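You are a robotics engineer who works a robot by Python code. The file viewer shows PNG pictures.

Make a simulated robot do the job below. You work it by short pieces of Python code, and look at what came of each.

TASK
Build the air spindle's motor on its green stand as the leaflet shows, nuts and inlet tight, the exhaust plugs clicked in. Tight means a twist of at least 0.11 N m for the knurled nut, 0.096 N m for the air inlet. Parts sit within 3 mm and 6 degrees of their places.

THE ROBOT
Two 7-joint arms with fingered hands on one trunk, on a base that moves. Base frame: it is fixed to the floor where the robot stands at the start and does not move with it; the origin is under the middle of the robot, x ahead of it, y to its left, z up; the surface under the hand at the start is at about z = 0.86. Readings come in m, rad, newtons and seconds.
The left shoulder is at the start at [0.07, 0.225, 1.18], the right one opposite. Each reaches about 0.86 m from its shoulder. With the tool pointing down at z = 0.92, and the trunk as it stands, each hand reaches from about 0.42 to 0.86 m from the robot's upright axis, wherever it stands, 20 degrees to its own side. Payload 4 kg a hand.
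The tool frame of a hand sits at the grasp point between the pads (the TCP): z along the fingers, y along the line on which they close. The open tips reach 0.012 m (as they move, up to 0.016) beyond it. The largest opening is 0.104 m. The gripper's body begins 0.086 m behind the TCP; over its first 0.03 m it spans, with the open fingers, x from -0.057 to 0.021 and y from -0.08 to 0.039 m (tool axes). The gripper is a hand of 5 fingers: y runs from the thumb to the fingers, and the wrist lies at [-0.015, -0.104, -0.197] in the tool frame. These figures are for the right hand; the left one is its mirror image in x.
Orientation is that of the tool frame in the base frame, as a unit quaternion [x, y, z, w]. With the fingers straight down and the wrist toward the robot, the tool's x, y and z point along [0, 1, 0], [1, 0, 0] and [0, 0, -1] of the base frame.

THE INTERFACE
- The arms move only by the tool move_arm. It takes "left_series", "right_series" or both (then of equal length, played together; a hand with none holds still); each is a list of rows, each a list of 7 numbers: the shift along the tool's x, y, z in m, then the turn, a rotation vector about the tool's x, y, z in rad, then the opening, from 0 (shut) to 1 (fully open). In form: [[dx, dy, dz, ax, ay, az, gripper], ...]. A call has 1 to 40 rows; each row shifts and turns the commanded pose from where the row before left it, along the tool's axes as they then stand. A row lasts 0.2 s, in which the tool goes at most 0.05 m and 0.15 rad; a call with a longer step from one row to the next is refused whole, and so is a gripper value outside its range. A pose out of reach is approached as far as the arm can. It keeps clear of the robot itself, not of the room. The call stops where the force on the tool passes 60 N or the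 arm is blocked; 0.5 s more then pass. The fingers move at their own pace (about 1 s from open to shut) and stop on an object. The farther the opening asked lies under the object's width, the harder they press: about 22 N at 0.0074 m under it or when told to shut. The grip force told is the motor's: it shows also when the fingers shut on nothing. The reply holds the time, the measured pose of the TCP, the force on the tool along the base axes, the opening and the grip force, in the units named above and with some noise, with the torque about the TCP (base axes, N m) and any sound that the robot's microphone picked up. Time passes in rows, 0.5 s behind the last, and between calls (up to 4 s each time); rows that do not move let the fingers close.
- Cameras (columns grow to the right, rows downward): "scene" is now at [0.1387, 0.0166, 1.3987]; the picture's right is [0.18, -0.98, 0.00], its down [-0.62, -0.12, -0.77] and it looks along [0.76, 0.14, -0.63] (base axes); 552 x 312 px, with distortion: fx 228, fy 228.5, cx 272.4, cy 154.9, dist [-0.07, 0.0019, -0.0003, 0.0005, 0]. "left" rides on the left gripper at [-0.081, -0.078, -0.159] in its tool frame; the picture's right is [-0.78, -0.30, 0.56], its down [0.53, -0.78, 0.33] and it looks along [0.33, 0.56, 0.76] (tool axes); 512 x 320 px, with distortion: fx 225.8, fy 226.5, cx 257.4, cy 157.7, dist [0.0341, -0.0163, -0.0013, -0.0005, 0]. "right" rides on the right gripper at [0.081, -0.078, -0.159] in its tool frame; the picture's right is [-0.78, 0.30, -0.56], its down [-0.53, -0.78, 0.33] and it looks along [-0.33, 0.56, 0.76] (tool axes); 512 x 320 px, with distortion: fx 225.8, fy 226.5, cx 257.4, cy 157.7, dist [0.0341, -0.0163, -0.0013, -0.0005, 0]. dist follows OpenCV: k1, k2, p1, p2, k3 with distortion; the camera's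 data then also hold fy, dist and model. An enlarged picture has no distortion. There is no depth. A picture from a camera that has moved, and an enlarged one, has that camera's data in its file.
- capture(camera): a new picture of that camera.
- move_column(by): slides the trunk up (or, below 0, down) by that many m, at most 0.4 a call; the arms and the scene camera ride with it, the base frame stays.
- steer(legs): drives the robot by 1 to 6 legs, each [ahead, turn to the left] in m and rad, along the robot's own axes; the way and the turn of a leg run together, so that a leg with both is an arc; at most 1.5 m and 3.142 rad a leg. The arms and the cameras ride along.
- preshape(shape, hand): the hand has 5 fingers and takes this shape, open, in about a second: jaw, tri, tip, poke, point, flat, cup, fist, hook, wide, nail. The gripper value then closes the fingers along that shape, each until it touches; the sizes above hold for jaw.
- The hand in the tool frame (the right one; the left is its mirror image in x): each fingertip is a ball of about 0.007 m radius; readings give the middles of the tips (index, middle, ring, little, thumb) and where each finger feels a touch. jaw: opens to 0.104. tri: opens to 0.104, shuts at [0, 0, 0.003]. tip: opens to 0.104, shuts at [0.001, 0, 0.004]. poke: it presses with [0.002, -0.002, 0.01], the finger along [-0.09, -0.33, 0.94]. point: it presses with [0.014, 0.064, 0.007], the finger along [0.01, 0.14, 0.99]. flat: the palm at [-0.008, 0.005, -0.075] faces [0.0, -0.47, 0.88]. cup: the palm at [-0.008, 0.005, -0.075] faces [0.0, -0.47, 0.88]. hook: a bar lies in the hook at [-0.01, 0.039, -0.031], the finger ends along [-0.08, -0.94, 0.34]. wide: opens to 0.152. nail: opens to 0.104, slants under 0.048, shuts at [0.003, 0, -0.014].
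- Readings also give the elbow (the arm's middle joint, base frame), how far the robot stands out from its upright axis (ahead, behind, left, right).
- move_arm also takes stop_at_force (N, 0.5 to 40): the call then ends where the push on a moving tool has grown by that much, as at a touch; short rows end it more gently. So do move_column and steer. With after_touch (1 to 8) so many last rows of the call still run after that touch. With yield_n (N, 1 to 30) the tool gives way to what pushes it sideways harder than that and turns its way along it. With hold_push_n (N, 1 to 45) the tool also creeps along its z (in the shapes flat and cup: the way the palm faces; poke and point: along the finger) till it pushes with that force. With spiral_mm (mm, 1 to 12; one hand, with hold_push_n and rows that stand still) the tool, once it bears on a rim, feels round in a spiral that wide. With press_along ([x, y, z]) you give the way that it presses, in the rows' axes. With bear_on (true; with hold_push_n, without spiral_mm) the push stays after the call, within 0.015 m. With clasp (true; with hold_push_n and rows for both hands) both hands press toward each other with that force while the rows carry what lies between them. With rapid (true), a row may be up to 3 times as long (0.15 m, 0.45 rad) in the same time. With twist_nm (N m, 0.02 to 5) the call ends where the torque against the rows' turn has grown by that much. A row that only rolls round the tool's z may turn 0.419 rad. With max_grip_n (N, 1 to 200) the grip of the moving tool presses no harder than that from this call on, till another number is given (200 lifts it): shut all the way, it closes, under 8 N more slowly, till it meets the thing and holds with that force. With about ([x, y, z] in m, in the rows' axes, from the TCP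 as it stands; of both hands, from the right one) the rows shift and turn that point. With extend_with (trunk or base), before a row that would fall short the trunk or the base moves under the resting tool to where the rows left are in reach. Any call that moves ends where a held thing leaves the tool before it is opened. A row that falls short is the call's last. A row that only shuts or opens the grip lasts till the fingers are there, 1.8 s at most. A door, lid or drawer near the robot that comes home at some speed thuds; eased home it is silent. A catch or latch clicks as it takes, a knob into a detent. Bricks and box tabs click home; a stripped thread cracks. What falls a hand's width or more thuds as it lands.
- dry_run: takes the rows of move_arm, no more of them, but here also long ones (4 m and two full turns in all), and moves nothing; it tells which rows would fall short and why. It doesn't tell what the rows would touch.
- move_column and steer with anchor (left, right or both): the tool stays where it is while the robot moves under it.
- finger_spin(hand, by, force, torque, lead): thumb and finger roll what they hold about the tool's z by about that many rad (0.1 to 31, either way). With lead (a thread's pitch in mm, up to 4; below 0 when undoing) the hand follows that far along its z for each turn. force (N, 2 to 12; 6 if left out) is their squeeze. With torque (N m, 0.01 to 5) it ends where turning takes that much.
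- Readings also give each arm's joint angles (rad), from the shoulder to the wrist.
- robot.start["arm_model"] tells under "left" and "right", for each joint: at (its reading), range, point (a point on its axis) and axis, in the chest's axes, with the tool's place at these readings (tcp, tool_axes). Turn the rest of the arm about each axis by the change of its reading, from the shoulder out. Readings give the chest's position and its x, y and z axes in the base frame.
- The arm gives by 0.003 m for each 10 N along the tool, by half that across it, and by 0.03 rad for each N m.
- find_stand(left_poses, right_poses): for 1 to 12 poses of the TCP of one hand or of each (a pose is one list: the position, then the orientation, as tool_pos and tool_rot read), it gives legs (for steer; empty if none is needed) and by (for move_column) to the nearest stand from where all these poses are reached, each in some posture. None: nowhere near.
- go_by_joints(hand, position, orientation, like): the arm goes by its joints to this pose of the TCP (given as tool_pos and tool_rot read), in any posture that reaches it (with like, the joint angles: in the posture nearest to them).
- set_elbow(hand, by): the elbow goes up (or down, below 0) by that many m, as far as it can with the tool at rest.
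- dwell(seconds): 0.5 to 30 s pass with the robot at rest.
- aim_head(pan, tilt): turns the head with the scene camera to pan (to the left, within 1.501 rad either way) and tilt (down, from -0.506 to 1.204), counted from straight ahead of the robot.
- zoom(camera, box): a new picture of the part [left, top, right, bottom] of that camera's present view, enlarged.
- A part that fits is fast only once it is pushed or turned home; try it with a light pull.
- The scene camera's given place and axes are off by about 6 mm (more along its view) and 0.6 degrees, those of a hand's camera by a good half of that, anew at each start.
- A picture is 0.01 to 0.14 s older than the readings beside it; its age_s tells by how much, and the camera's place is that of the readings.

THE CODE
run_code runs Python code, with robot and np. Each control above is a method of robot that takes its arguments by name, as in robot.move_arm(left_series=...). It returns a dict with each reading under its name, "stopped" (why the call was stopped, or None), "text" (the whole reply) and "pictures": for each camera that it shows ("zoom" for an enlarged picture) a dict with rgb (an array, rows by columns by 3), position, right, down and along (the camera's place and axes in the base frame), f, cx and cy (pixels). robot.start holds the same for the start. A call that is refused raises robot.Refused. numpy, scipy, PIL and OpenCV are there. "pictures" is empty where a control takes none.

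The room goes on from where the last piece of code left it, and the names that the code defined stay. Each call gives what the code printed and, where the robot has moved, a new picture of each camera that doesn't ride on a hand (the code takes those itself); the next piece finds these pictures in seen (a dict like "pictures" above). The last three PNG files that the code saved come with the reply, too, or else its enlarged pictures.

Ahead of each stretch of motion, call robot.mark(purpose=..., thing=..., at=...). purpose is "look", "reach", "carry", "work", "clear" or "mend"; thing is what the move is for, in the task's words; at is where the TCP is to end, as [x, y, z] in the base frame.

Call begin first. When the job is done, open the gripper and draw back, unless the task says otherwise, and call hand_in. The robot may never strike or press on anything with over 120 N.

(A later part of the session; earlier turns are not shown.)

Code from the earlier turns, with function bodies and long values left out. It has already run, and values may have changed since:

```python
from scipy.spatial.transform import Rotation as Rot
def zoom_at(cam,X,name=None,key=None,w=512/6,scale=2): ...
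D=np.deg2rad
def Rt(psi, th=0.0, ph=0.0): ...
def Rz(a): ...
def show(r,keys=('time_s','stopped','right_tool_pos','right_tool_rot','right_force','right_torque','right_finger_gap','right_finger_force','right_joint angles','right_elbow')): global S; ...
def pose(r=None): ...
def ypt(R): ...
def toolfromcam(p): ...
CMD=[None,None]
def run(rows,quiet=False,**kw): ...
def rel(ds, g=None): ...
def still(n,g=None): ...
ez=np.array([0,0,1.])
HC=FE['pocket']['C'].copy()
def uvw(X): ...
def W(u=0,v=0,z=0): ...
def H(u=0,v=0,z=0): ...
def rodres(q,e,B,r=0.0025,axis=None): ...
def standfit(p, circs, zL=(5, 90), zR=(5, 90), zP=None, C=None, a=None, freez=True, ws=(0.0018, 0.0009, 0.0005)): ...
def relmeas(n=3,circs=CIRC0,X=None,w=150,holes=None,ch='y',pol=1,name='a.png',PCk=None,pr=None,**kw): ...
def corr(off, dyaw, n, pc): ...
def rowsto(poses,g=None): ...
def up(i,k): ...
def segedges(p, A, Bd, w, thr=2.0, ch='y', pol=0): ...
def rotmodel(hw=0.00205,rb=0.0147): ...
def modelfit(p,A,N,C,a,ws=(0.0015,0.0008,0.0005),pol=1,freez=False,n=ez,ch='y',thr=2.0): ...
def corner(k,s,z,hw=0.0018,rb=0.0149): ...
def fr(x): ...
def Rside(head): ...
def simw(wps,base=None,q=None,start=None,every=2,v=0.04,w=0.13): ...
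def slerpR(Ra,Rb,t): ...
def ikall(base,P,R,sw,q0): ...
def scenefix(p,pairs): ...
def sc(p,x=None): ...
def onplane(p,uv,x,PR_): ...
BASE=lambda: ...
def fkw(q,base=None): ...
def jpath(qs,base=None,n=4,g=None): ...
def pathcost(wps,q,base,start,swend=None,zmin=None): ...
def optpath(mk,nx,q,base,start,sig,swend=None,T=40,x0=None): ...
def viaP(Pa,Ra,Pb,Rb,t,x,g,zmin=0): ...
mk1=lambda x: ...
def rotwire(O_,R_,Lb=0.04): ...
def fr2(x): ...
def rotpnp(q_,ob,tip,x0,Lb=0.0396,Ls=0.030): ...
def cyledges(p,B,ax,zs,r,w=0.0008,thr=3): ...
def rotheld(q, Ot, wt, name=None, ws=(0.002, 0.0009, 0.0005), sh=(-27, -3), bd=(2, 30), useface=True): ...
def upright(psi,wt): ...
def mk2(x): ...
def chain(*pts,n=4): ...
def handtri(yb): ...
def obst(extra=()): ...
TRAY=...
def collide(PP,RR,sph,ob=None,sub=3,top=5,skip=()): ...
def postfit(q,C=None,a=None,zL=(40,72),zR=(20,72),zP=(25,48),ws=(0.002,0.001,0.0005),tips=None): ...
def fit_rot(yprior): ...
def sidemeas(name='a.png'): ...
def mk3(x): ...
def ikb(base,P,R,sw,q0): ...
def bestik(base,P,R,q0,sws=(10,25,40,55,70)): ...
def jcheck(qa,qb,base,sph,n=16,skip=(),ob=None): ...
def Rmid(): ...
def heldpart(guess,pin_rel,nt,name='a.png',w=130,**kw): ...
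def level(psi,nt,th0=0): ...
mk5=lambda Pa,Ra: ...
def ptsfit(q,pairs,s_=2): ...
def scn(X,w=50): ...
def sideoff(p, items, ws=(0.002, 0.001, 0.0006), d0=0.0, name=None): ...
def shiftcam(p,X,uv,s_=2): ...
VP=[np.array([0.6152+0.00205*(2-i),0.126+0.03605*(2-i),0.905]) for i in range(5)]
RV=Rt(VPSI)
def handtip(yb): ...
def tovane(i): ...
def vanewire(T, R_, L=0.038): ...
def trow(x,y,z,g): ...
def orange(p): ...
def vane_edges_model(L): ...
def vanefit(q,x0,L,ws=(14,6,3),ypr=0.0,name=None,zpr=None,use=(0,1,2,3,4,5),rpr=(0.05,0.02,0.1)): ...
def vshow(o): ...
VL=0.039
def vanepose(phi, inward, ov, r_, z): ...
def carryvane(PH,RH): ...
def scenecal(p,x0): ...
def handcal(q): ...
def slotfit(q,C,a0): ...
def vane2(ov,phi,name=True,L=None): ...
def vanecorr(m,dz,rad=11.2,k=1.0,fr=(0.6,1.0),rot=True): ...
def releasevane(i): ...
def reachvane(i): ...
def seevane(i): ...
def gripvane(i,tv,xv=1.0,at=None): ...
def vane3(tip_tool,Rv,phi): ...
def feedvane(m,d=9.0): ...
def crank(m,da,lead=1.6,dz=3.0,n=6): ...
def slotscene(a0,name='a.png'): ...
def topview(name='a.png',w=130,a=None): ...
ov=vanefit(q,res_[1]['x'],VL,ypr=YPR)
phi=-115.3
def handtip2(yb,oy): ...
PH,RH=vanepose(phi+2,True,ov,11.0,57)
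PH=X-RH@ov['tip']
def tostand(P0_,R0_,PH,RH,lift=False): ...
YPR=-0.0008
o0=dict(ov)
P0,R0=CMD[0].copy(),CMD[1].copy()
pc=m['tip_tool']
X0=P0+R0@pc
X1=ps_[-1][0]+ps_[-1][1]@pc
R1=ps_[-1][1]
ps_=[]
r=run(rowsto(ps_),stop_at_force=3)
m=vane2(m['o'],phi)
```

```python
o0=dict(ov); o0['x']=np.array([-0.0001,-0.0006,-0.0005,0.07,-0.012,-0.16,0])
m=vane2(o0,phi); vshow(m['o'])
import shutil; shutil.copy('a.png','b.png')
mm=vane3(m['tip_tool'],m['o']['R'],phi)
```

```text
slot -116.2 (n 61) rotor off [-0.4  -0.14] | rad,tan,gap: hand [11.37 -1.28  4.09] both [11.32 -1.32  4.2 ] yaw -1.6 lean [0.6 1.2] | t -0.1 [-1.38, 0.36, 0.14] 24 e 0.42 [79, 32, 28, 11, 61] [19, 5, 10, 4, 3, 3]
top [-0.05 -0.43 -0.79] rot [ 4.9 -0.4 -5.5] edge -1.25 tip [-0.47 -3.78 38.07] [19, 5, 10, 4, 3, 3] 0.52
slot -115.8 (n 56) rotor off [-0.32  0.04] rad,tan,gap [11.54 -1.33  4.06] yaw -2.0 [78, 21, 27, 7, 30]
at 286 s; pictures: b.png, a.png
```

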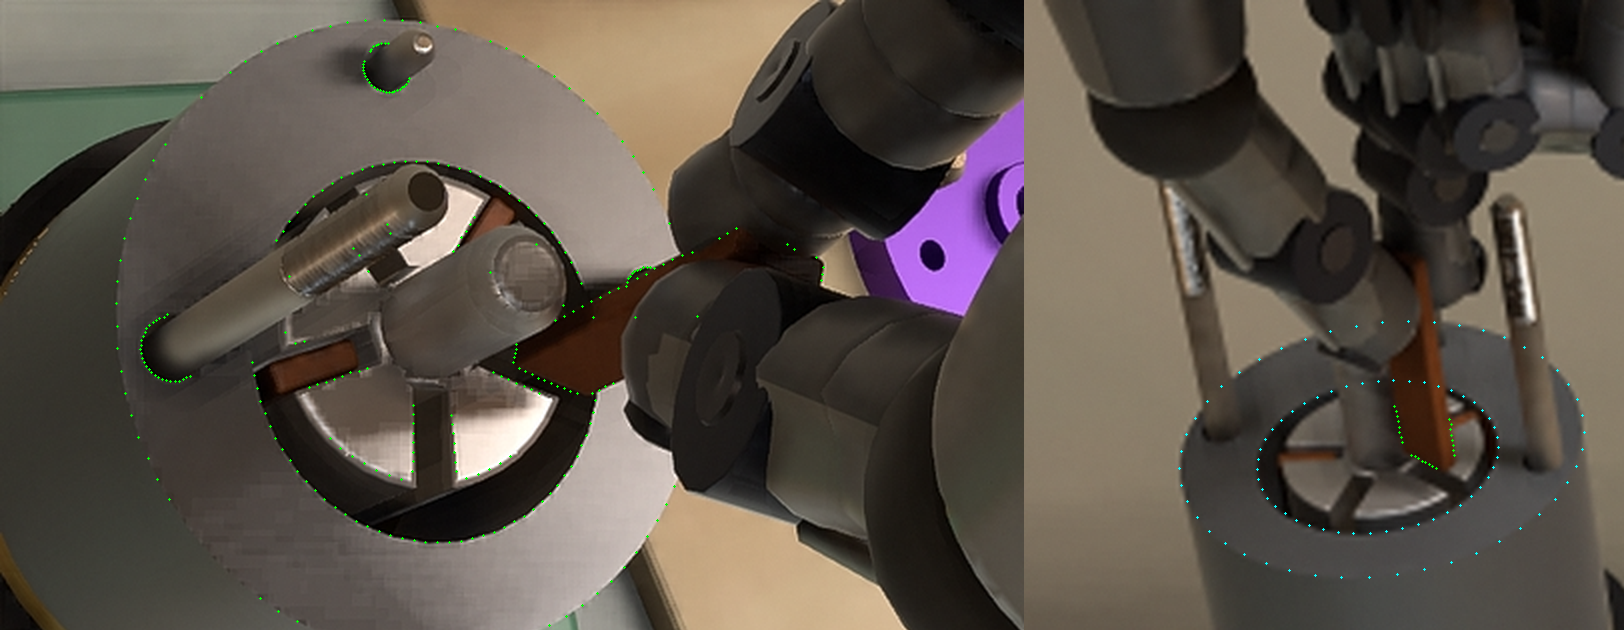

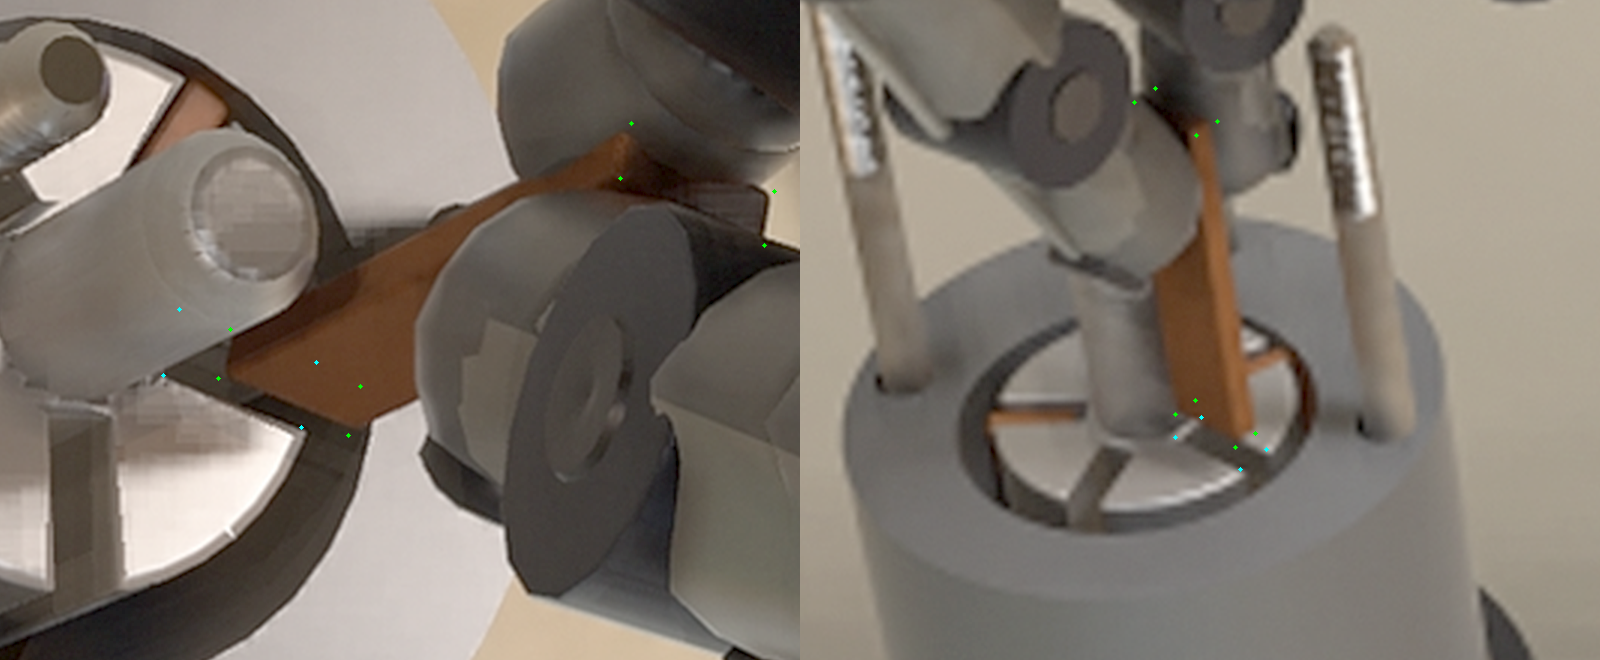

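```python
tt=m['tip_tool']; Rv_=m['o']['R']
r=run(rowsto(vanecorr(m,2.6,rad=11.1,k=0.85,rot=False)),stop_at_force=3)
m=vane3(tt,Rv_,phi)
```

```text
time_s 286.8 | stopped None | right_tool_pos [0.8427, 0.4358, 1.0498] | right_force [0.2, -0.4, 0.1] | right_torque [0.0, -0.03, 0.01] | right_finger_gap 0.0001 | right_finger_force 5.0 | right_joint angles [1.319, 0.918, -1.52, 1.094, -2.3, 1.634, -1.148] | 
  >> right_touch: [[0.0003, 0.0, 0.0043], -, -, -, [0.0008, -0.0032, 0.0029]]
  >> right joints allow a turn about the tool's z of: [0.698, -1.571]
  >> stops so far: 1
  meas-cmd mm [-0.7  0.7  1.1] deg [0.24 0.17 0.08] ypt [-50.88, 1.12, -3.68] swivel,clear (3.0, 0.126)
slot -115.3 (n 59) rotor off [-0.29  0.08] rad,tan,gap [11.67 -0.31  2.08] yaw -2.4 [81, 21, 28, 2, 35]
at 287 s; pictures: scene, a.png
```

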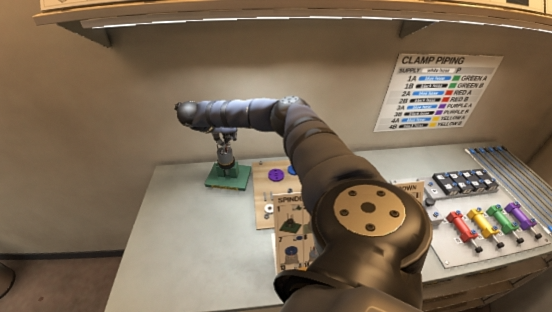

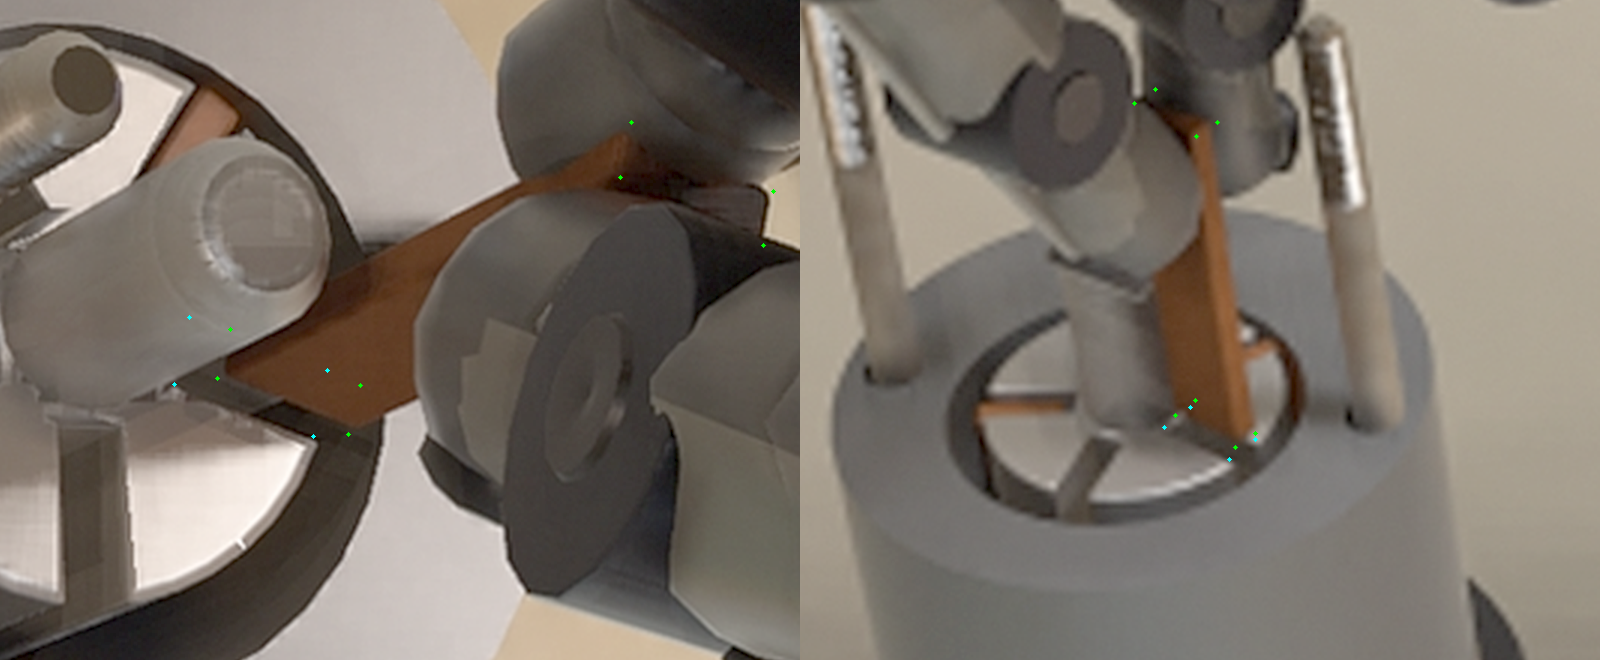

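```python
r=feedvane(m,d=8.5)
m=vane3(tt,Rv_,phi)
```

```text
time_s 288.5 | stopped None | right_tool_pos [0.8434, 0.4363, 1.0402] | right_force [0.7, 0.9, 0.2] | right_torque [0.0, 0.0, -0.03] | right_finger_gap 0.0001 | right_finger_force 4.8 | right_joint angles [1.304, 0.906, -1.524, 1.068, -2.302, 1.611, -1.145] | 
  >> right_touch: [[0.0012, -0.0004, 0.0044], -, -, -, [0.0005, -0.003, 0.0038]]
  >> right joints allow a turn about the tool's z of: [0.524, -1.571]
  >> stops so far: 1
  meas-cmd mm [-0.6  1.   2.1] deg [0.24 0.17 0.08] ypt [-50.88, 1.12, -3.68] swivel,clear (3.6, 0.123)
[[0.0012, -0.0004, 0.0044], None, None, None, [0.0005, -0.003, 0.0038]]
slot -115.0 (n 56) rotor off [-0.24  0.16] rad,tan,gap [10.73  0.52 -8.81] yaw -2.7 [73, 19, 29, 0, 22]
at 289 s; pictures: scene, a.png
```

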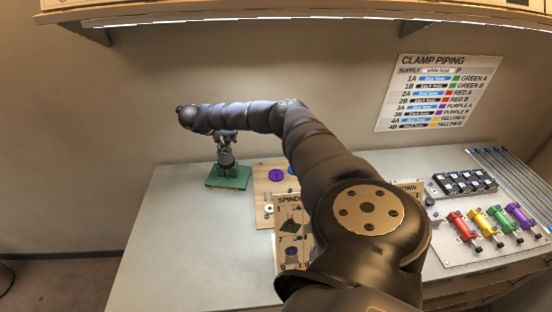

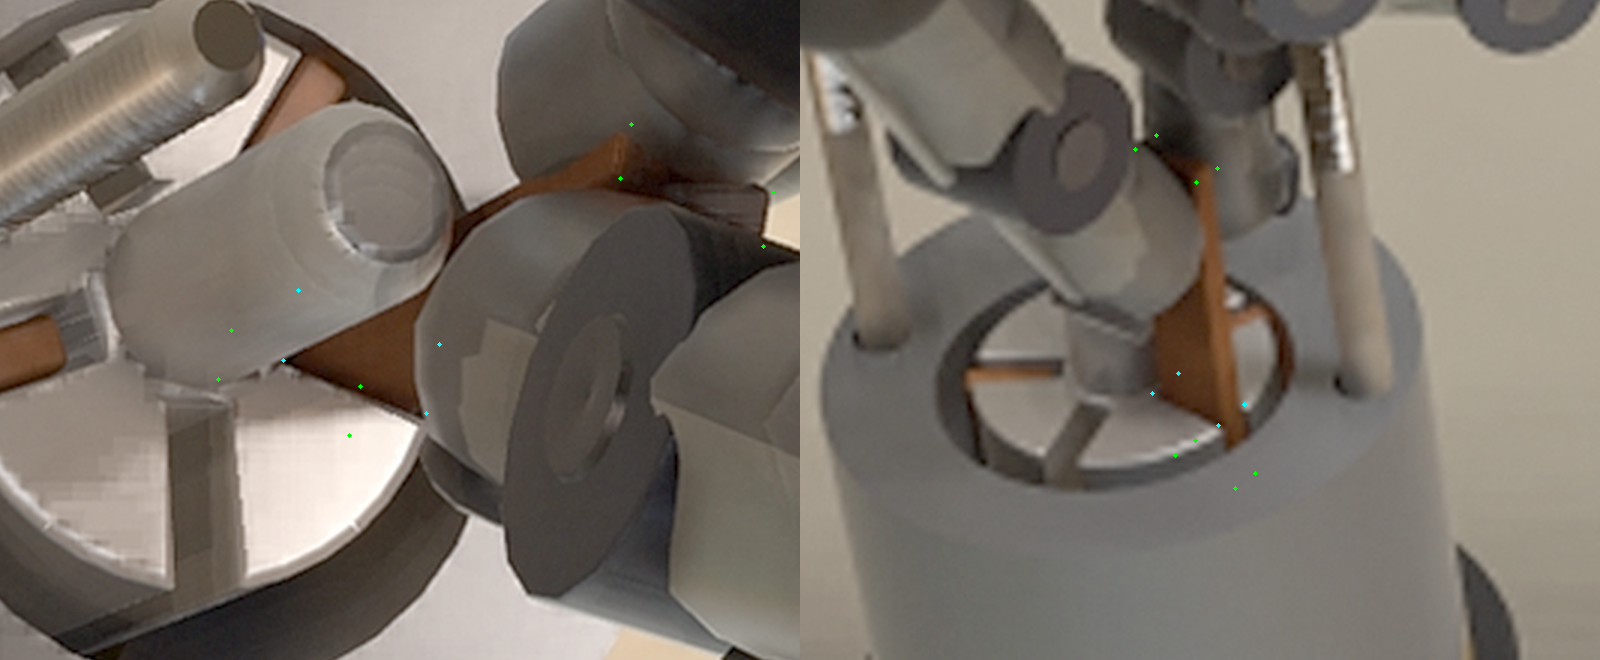

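```python
def crankposes(m,da,lead,dz,n):
    P,R=CMD; A=P+R@m['tip_tool']-(m['both'][0]*m['er']+m['both'][1]*m['et'])*1e-3; poses=[]
    for t in np.linspace(0,1,n+1)[1:]:
        Q=Rz(D(da*t)); poses.append((A+Q@(P-A+np.sign(da)*m['et']*lead*1e-3*min(1,2*t))-ez*dz*1e-3*t,Q@R))
    return poses
dP=pose()[0]-CMD[0]; print(dP)
ps_=crankposes(m,46,3,4,8)
for i in range(1,8): print(i,collide([ps_[i-1][0]+dP,ps_[i][0]+dP],[ps_[i-1][1],ps_[i][1]],handtip2(6.5,-1.5),top=2))
print(collide([ps_[-1][0]+dP,ps_[-1][0]+dP+ez*0.03],[ps_[-1][1]]*2,handtip2(12,-0.5),top=3))
```

```text
[-0.0006  0.001   0.0021]
1 [('rodR', np.float64(3.8), 1, [-10.0, 14.0, -31.0]), ('housing', np.float64(19.3), 1, [1.0, 5.0, 4.0])]
2 [('rodR', np.float64(4.3), 1, [-10.0, 14.0, -31.0]), ('housing', np.float64(18.8), 1, [1.0, 5.0, 4.0])]
3 [('rodR', np.float64(5.6), 1, [-10.0, 14.0, -31.0]), ('pin', np.float64(17.9), 1, [1.0, 5.0, 4.0])]
4 [('rodR', np.float64(6.9), 1, [-10.0, 7.0, -36.0]), ('pin', np.float64(16.5), 1, [1.0, 5.0, 4.0])]
5 [('rodR', np.float64(6.8), 1, [0.0, -9.0, 3.0]), ('pin', np.float64(15.2), 1, [1.0, 5.0, 4.0])]
6 [('rodR', np.float64(6.0), 1, [0.0, -13.0, -6.0]), ('pin', np.float64(14.0), 1, [1.0, 5.0, 4.0])]
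7 [('rodR', np.float64(5.1), 1, [0.0, -15.0, -10.0]), ('pin', np.float64(12.9), 1, [1.0, 5.0, 4.0])]
[('rodR', np.float64(6.2), 1, [0.0, -16.0, -2.0]), ('pin', np.float64(19.9), 1, [1.0, 12.0, 4.0]), ('rodL', np.float64(24.4), 1, [4.0, 21.0, -16.0])]
at 289 s; pictures: none, as the robot has not moved
```

```python
robot.mark(purpose='work',thing='rotor (turn it by vane 3)',at=[float(x) for x in ps_[-1][0]])
r=crank(m,46,lead=3,dz=4,n=8)
m=vane3(tt,Rv_,-76)
```

```text
time_s 290.8 | stopped None | right_tool_pos [0.8549, 0.4344, 1.0362] | right_force [-1.1, -0.1, 0.2] | right_torque [-0.03, 0.01, -0.01] | right_finger_gap 0.0001 | right_finger_force 5.2 | right_joint angles [1.269, 1.183, -1.562, 1.365, -2.367, 1.059, -1.688] | 
  >> right_touch: [[0.0023, -0.0005, 0.0029], -, -, -, [0.0001, -0.0032, 0.0028]]
  >> right joints allow a turn about the tool's z of: [1.396, -0.873]
  >> stops so far: 1
  meas-cmd mm [-0.8  0.6  2.1] deg [0.29 0.2  0.07] ypt [-4.91, 1.38, -3.75] swivel,clear (8.4, 0.135)
[[0.002, 0.0008, 0.0028], [-0.0077, -0.0019, -0.0565], [-0.0249, -0.0057, -0.064], [-0.0353, -0.0057, -0.0689], [-0.0012, -0.006, 0.0025]] [[0.0023, -0.0005, 0.0029], None, None, None, [0.0001, -0.0032, 0.0028]]
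slot -69.8 (n 56) rotor off [ 0.52 -0.51] rad,tan,gap [ 10.01   2.47 -12.69] yaw -1.9 [80, 25, 31, 32, 27]
at 291 s; pictures: scene, a.png
```

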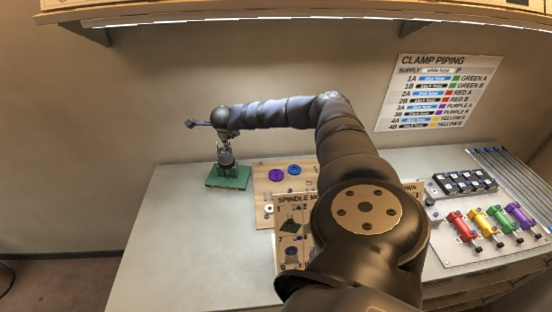

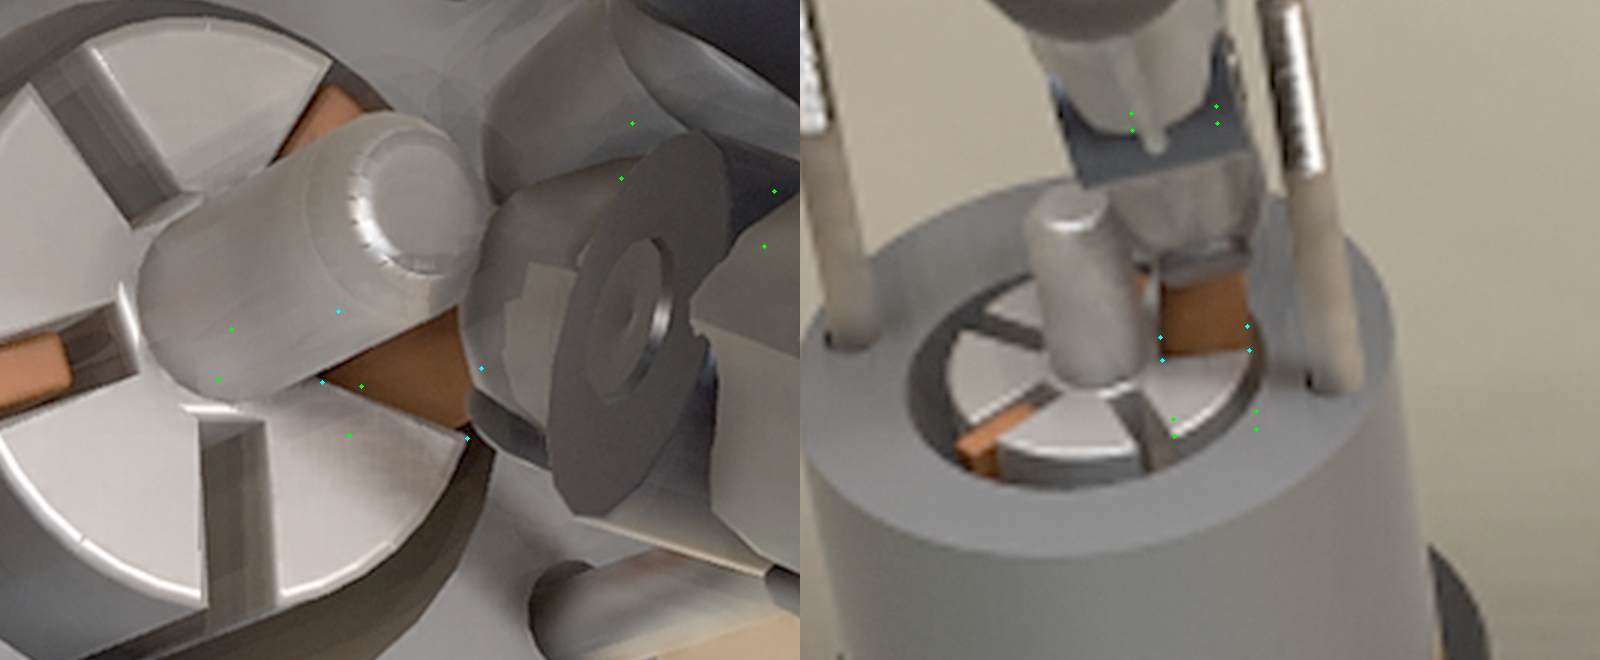

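```python
q,fs=releasevane(2)
shutil.copy('a.png','b.png')
q,fs=topview(); f_=slotfit(q,fs['C'],-70); print(f_['a']-fs['pin'],f_['n'],uvw(f_['C']-fs['C'])*1e3)
```

```text
time_s 292.8 | stopped None | right_tool_pos [0.856, 0.4346, 1.0772] | right_force [0.6, 0.4, -0.6] | right_torque [-0.01, -0.03, 0.04] | right_finger_gap 0.0101 | right_finger_force 0.0 | right_joint angles [1.333, 1.218, -1.525, 1.414, -2.33, 1.141, -1.751] | 
  >> right joints allow a turn about the tool's z of: [1.396, -0.698]
  >> stops so far: 1
  meas-cmd mm [0.3 0.8 0.2] deg [ 0.3   0.2  -0.01] ypt [-4.99, 1.38, -3.75] swivel,clear (5.0, 0.145)
[0.8506 0.4451 0.9634] -17.513632909594765 [96, 31, 82]
-69.80365939211481 94 [ 0.3436 -0.417  45.2   ]
at 293 s; pictures: scene, b.png, a.png
```

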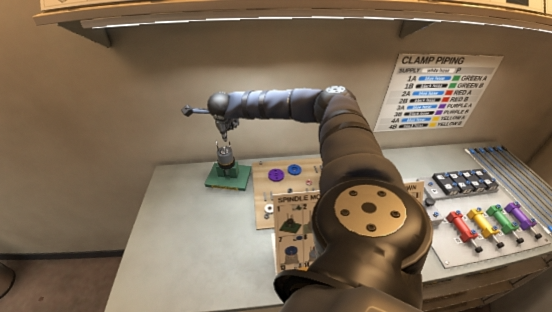

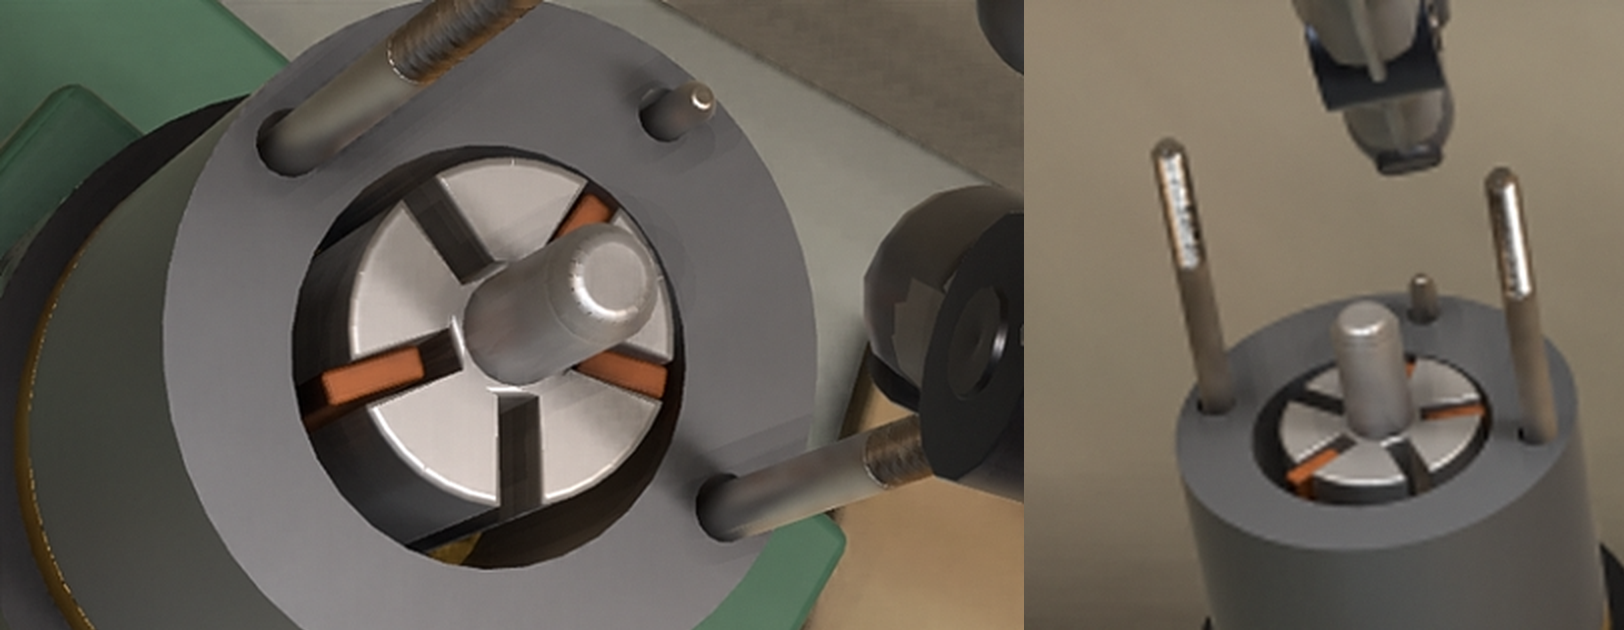

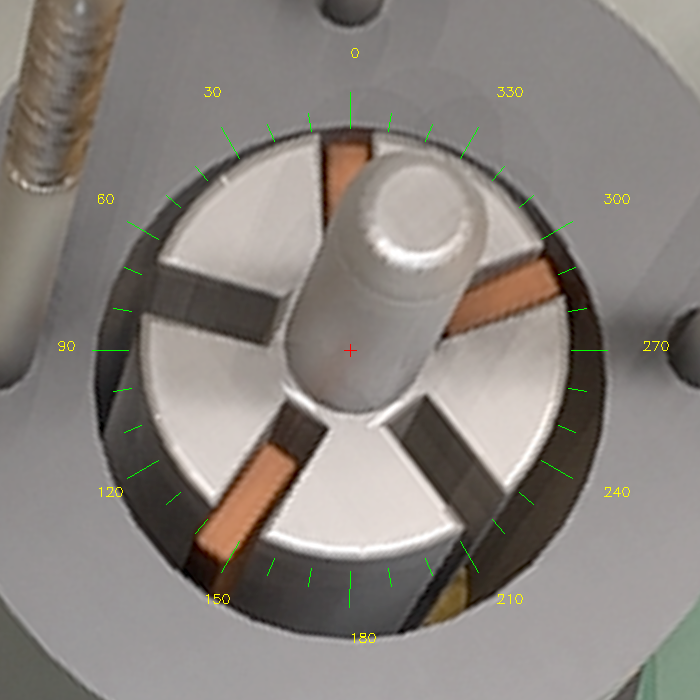

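```python
r=reachvane(3); tv=seevane(3)
```

```text
{'n': 26, 'mg': np.float64(0.26), 'elb': np.float64(-0.04), 'clr': np.float64(0.099), 'err': np.float64(0.0), 'wall': np.float64(0.046), 'sw': 48, 'q': array([ 0.92,  1.63, -1.85,  1.27, -0.92,  1.34,  0.25])} [('v4', np.float64(12.0), 26, [1.0, 15.0, 4.0]), ('rodR', np.float64(14.4), 1, [0.0, -16.0, 3.0])]
time_s 298.5 | stopped None | right_tool_pos [0.6134, 0.0915, 0.9257] | right_force [-0.5, 0.3, 0.0] | right_torque [0.0, -0.02, -0.02] | right_finger_gap 0.0147 | right_finger_force 0.0 | right_joint angles [0.885, 1.639, -1.78, 1.285, -0.932, 1.36, 0.264] | 
  >> right joints allow a turn about the tool's z of: [4.712, -2.618]
  >> stops so far: 1
  meas-cmd mm [ 0.   2.3 -0.5] deg [0.33 0.15 0.04] ypt [176.84, -0.32, -0.17] swivel,clear (46.5, 0.102)
Traceback (most recent call last):
  File "code214", line 1, in <module>
    r=reachvane(3); tv=seevane(3)
                       ~~~~~~~^^^
  File "code185", line 13, in seevane
    o=vanefit(q,np.r_[t+[dx*1e-3,dy*1e-3,0],r0],0.016,zpr=t[2],use=(0,4,5),rpr=(0.01,0.01,0.03))
  File "code178", line 20, in vanefit
    x=least_squares(f,x,x_scale=[1e-3]*3+[0.03]*3+[1]).x
      ~~~~~~~~~~~~~^^^^^^^^^^^^^^^^^^^^^^^^^^^^^^^^^^^
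  File "code178", line 15, in f
    E=proj(qq,wp(x,[p_ for m in M for p_ in m[:2]])).reshape(-1,2,2); d=E[:,1]-E[:,0]; d/=np.linalg.norm(d,axis=1)[:,None]; v=U-E[J,0]
                                                                                                                                ~^^^^^
IndexError: arrays used as indices must be of integer (or boolean) type
at 299 s; pictures: scene, 1054_zoom.png
```

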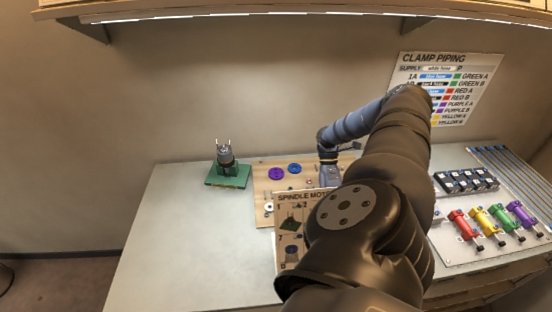

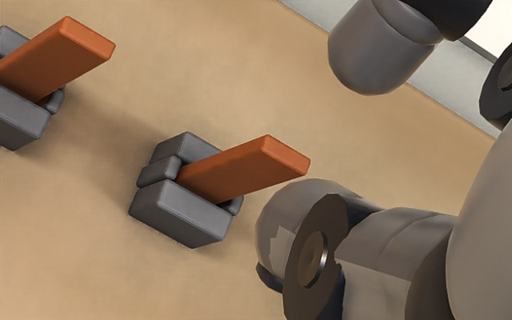

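```python
def seevane(i):
    q=zoom_at('right',VP[i]-[0,0,0.006],w=85.4); Pq,Rq=toolfromcam(q); t=Rq.T@(VP[i]-Pq); r0=Rot.from_matrix(Rq.T@RV).as_rotvec()
    best=None
    for dx in(0,1,-1,2,-2):
      for dy in(0,1,-1,2,-2):
        try: o=vanefit(q,np.r_[t+[dx*1e-3,dy*1e-3,0],r0],0.016,zpr=t[2],use=(0,4,5),rpr=(0.01,0.01,0.03))
        except Exception: continue
        if best is None or sum(o['cnt'])>sum(best['cnt']): best=o
    o=vanefit(q,best['x'],0.016,zpr=t[2],use=(0,4,5),rpr=(0.01,0.01,0.03),name='a.png'); print('expected',(t*1e3).round(2),end=' '); vshow(o); return o['x'][:3]*1e3
tv=seevane(3); print(S['right_fingertips'])
```

```text
expected [-0.32  0.82 18.68] top [ 0.92 -0.45 18.68] rot [-0.   0.1 -0.1] edge -1.02 tip [ 0.94 -0.44 34.68] [24, 10, 3] 0.08
[[0.0001, 0.0155, 0.0037], [-0.0076, -0.0049, -0.0484], [-0.0253, -0.007, -0.0558], [-0.0368, -0.0087, -0.0614], [-0.0004, -0.0161, 0.0027]]
at 299 s; pictures: a.png
```

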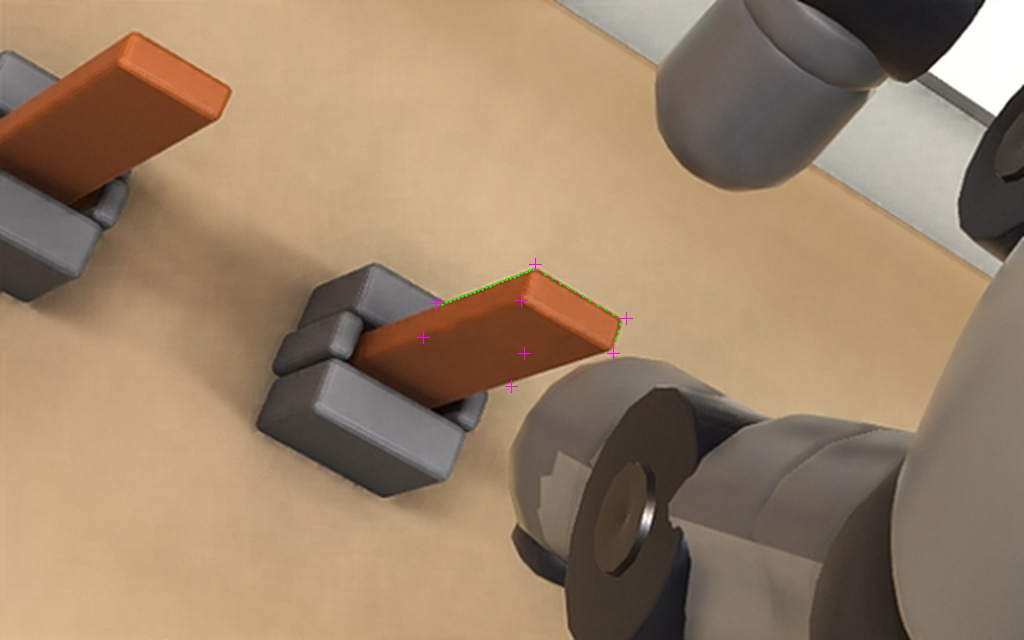

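```python
def cy():
    t=S.get('right_touch'); return (t[0][1]+t[4][1])/2
def gripvane(i,tv,xv=1.0,at=None):
    global YPR
    dx,dy,dz=0.75*(tv[0]-xv),0.75*(tv[1]-0.4),tv[2]+2.4
    r=run([trow(dx*0.6,dy*0.6,dz*0.4,16),trow(dx*0.4,dy*0.4,dz*0.42,16),trow(0,0,dz*0.18,16)]+still(1,0.0)+still(1,0.0),max_grip_n=5); print(r.get('right_touch'))
    assert r.get('right_touch') and r['right_touch'][0] and r['right_touch'][4]
    robot.mark(purpose='carry',thing='vane %d'%(i+1),at=[float(x) for x in at])
    r=run(rel([[0,0,z] for z in(0.004,0.009,0.012)],0.0)); print(r.get('right_touch')); TRAY.pop('v%d'%(i+1),None)
    YPR=cy()+0.0006
    P,R=pose(); q=zoom_at('right',P+R@np.array([0,0,0.014]),w=85.4); best=None
    for rx in(0.03,-0.03,0.09):
      for rz in(0,-0.15):
        try: o=vanefit(q,[xv*1e-3,YPR,-0.002,rx,0,rz],VL,ypr=YPR)
        except Exception: continue
        if best is None or sum(o['cnt'])>sum(best['cnt']): best=o
    o=vanefit(q,best['x'],VL,ypr=YPR,name='a.png'); vshow(o); return o
phi=74.2
ov=gripvane(3,tv,1.2,H(11*np.cos(D(phi)),11*np.sin(D(phi)),75))
```

```text
time_s 300.7 | stopped None | right_tool_pos [0.6149, 0.0905, 0.9057] | right_force [-0.5, 0.3, 0.1] | right_torque [0.01, 0.02, -0.02] | right_finger_gap 0.0004 | right_finger_force 4.8 | right_joint angles [0.853, 1.585, -1.808, 1.227, -0.894, 1.321, 0.225] | 
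  >> right_mean force: [-0.18, 0.16, 0.4]
  >> right_touch: [[0.0005, 0.0022, 0.0039], -, -, -, [0.0013, -0.0011, 0.0034]]
  >> right joints allow a turn about the tool's z of: [4.887, -2.443]
  >> stops so far: 1
  meas-cmd mm [0.9 0.3 0.8] deg [0.21 0.1  0.11] ypt [176.92, -0.32, -0.17] swivel,clear (49.7, 0.094)
[[0.0005, 0.0022, 0.0039], None, None, None, [0.0013, -0.0011, 0.0034]]
time_s 301.8 | stopped None | right_tool_pos [0.6159, 0.0905, 0.9304] | right_force [-0.4, 0.2, 0.2] | right_torque [-0.02, 0.01, 0.01] | right_finger_gap 0.0016 | right_finger_force 4.9 | right_joint angles [0.876, 1.648, -1.761, 1.288, -0.937, 1.37, 0.264] | 
  >> right_touch: [[0.0005, 0.0027, 0.0041], -, -, -, [0.0006, -0.0004, 0.0031]]
  >> right joints allow a turn about the tool's z of: [4.712, -2.618]
  >> stops so far: 1
  meas-cmd mm [1.9 0.3 0.5] deg [ 0.21 -0.06  0.11] ypt [176.92, -0.32, -0.01] swivel,clear (46.0, 0.104)
[[0.0005, 0.0027, 0.0041], None, None, None, [0.0006, -0.0004, 0.0031]]
top [-1.34  1.86 -0.93] rot [ 1.3  2.2 -5.9] edge -0.99 tip [ 0.11  0.89 38.03] [21, 5, 10, 4, 10, 3] 0.26
at 302 s; pictures: scene, a.png
```

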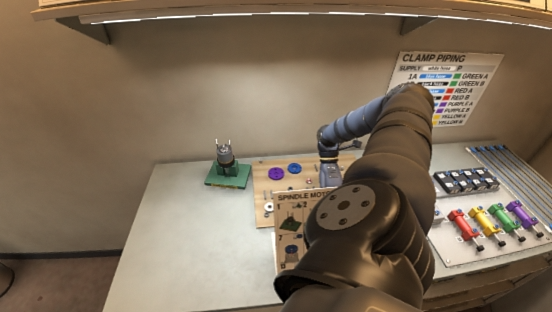

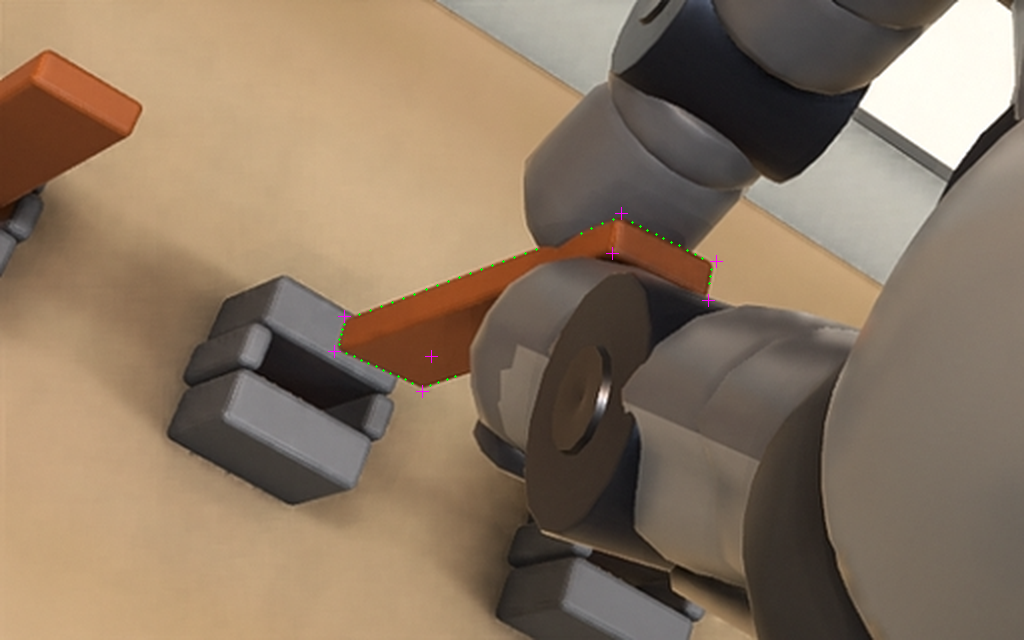

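```python
for z in(57,36):
    PH,RH=vanepose(phi,False,ov,11.2,z); PH=PH+W(0.3,-0.4,0)
    print(z,ypt(RH),collide([PH+ez*0.02,PH],[RH,RH],handtip2(6.5,0.8),top=2))
for da in(15,30,40,52):
    PH,RH=vanepose(phi+da,False,ov,11.2,33); PH=PH+W(0,0,0)
    print('crank',da,ypt(RH)[0],collide([PH+ez*0.003,PH],[RH,RH],handtip2(6.5,0.8),top=2), collide([PH+ez*0.04,PH],[RH,RH],handtip2(12,0),top=1))
```

```text
57 (np.float64(-39.27), np.float64(-2.12), np.float64(-1.42)) [('rodL', np.float64(1.3), 1, [0.0, -9.0, -2.0]), ('rodR', np.float64(23.3), 1, [-27.0, 17.0, -29.0])]
36 (np.float64(-39.27), np.float64(-2.12), np.float64(-1.42)) [('rodL', np.float64(1.1), 1, [0.0, -11.0, -6.0]), ('rodR', np.float64(4.2), 1, [-27.0, 17.0, -29.0])]
crank 15 -24.27 [('rodL', np.float64(4.2), 1, [1.0, 7.0, 4.0]), ('rodR', np.float64(6.3), 1, [-27.0, 17.0, -29.0])] [('rodR', np.float64(6.3), 1, [-27.0, 17.0, -29.0])]
crank 30 -9.27 [('rodL', np.float64(0.7), 1, [5.0, 18.0, -22.0]), ('rodR', np.float64(8.7), 1, [-27.0, 10.0, -34.0])] [('rodL', np.float64(3.2), 1, [2.0, 14.0, 1.0])]
crank 40 0.73 [('rodL', np.float64(-3.4), 1, [5.0, 18.0, -22.0]), ('rodR', np.float64(10.6), 1, [-27.0, 10.0, -34.0])] [('rodL', np.float64(0.2), 1, [2.0, 16.0, -2.0])]
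crank 52 12.73 [('rodL', np.float64(-8.1), 1, [5.0, 18.0, -22.0]), ('rodR', np.float64(11.6), 1, [-26.0, 3.0, -38.0])] [('rodL', np.float64(-4.3), 1, [4.0, 21.0, -16.0])]
at 302 s; pictures: none, as the robot has not moved
```

```python
PH,RH=vanepose(phi-1.5,False,ov,11.0,57); X=H(11*np.cos(D(phi))+0.3,11*np.sin(D(phi))-0.6,57); PH=X-RH@ov['tip']
print(collide([PH+ez*0.02,PH],[RH,RH],handtip2(6.5,0.8),top=2))
r=carryvane(PH,RH); YPR=cy()+0.0006; print(YPR)
m=vane2(ov,phi); vshow(m['o'])
```

```text
[('rodL', np.float64(1.3), 1, [0.0, -9.0, -2.0]), ('rodR', np.float64(23.1), 1, [-27.0, 17.0, -29.0])]
time_s 307.1 | stopped None | right_tool_pos [0.8553, 0.4557, 1.0602] | right_force [0.5, -0.1, -0.4] | right_torque [0.02, 0.0, 0.03] | right_finger_gap 0.0014 | right_finger_force 4.9 | right_joint angles [1.379, 0.89, -1.538, 1.023, -2.267, 1.566, -1.379] | 
  >> right_touch: [[0.0012, 0.0023, 0.0041], -, -, -, [0.0007, -0.0014, 0.0032]]
  >> right joints allow a turn about the tool's z of: [0.524, -1.396]
  >> stops so far: 1
  meas-cmd mm [-0.8  0.9  1.2] deg [ 0.09  0.08 -0.03] ypt [-40.79, -2.11, -1.3] swivel,clear (2.6, 0.127)
0.00105
slot 74.3 (n 60) rotor off [ 0.49 -0.1 ] | rad,tan,gap: hand [ 9.79  2.22 14.54] both [ 9.66  2.13 14.3 ] yaw -4.8 lean [ 1. -2.] | t 0.3 [0.41, -0.34, -0.1] 24 e 0.41 [66, 34, 32, 1, 59] [13, 0, 10, 4, 10, 3]
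top [-0.09  1.39 -2.6 ] rot [ 3.2  1.  -2.7] edge -1.36 tip [ 0.57 -0.78 36.33] [13, 0, 10, 4, 10, 3] 0.2
at 307 s; pictures: scene, a.png
```

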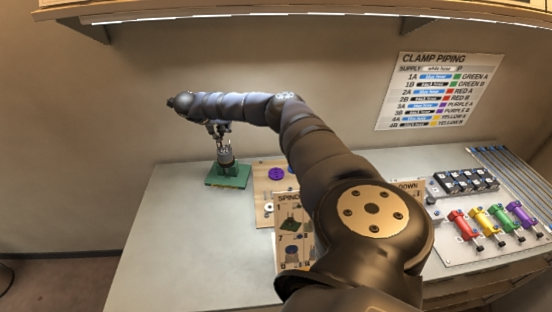

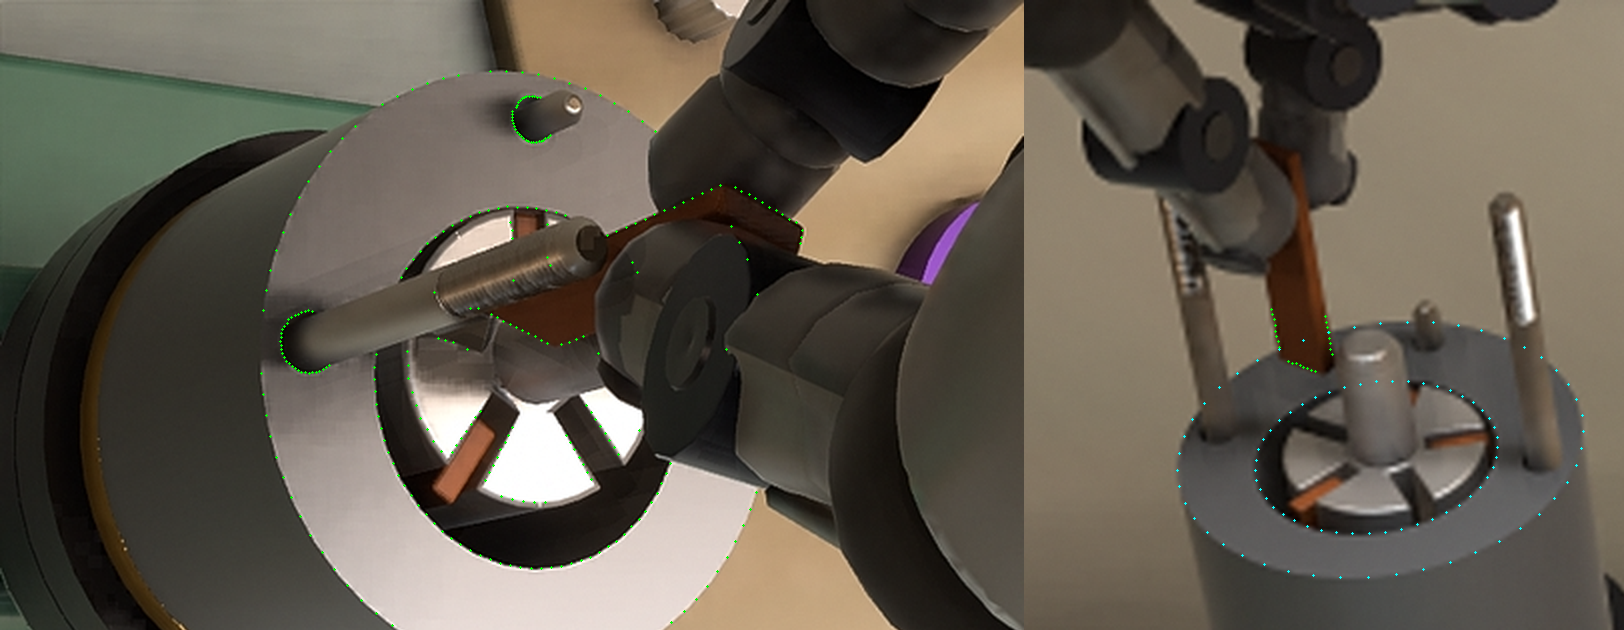

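```python
def easecorr(m,dz,rad=11.1,k=0.7,yk=1.0):
    m=dict(m); m['yaw']*=yk; P1,R1=vanecorr(m,dz,rad=rad,k=k,fr=(1.0,))[0]
    P0,R0=CMD[0].copy(),CMD[1].copy(); pc=m['tip_tool']; X0=P0+R0@pc; X1=P1+R1@pc; out=[]
    for tr,tz in((0.5,0.3),(0.9,0.7),(1,1)):
        R_=slerpR(R0,R1,tr); X_=X0+(X1-X0)*np.array([tr,tr,tz]); out.append((X_-R_@pc,R_))
    return out
ps_=easecorr(m,9.5,k=0.75,yk=0.6); dP=pose()[0]-CMD[0]
print(collide([p+dP for p,_ in ps_]+[ps_[-1][0]-ez*0.014+dP],[r_ for _,r_ in ps_]+[ps_[-1][1]],handtip2(6.5,0.5),top=2),ypt(ps_[-1][1]))
r=run(rowsto(ps_),stop_at_force=3); YPR=cy()+0.0006
m=vane2(m['o'],phi); vshow(m['o']); shutil.copy('a.png','b.png'); mm=vane3(m['tip_tool'],m['o']['R'],phi)
```

```text
[('rodL', np.float64(1.5), 1, [0.0, -9.0, -2.0]), ('rodR', np.float64(2.9), 3, [-27.0, 17.0, -29.0])] (np.float64(-37.95), np.float64(-0.82), np.float64(-3.2))
time_s 308.2 | stopped None | right_tool_pos [0.8555, 0.4539, 1.0514] | right_force [0.1, 0.0, -0.1] | right_torque [-0.02, 0.01, 0.02] | right_finger_gap 0.0014 | right_finger_force 5.3 | right_joint angles [1.358, 0.916, -1.553, 1.082, -2.307, 1.515, -1.353] | 
  >> right_touch: [[0.0005, 0.0025, 0.0041], -, -, -, [0.0011, -0.0009, 0.003]]
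  >> right joints allow a turn about the tool's z of: [0.698, -1.396]
  >> stops so far: 1
  meas-cmd mm [-0.8 -1.3  1.5] deg [0.14 0.05 0.08] ypt [-37.88, -0.74, -3.08] swivel,clear (3.8, 0.124)
slot 74.8 (n 54) rotor off [ 0.63 -0.02] | rad,tan,gap: hand [10.75 -0.4   3.6 ] both [11.05 -0.13  4.22] yaw -3.0 lean [-0.4  0.1] | t -0.7 [0.51, -2.18, -0.02] 24 e 0.47 [66, 34, 31, 0, 45] [7, 0, 7, 4, 10, 3]
top [-0.43  1.68 -1.86] rot [ 3.   1.2 -2.3] edge -0.75 tip [ 0.37 -0.38 37.08] [7, 0, 7, 4, 10, 3] 0.35
slot 74.7 (n 48) rotor off [ 0.65 -0.05] rad,tan,gap [11.02 -0.16  4.12] yaw -2.9 [64, 29, 29, 0, 38]
at 308 s; pictures: scene, b.png, a.png
```

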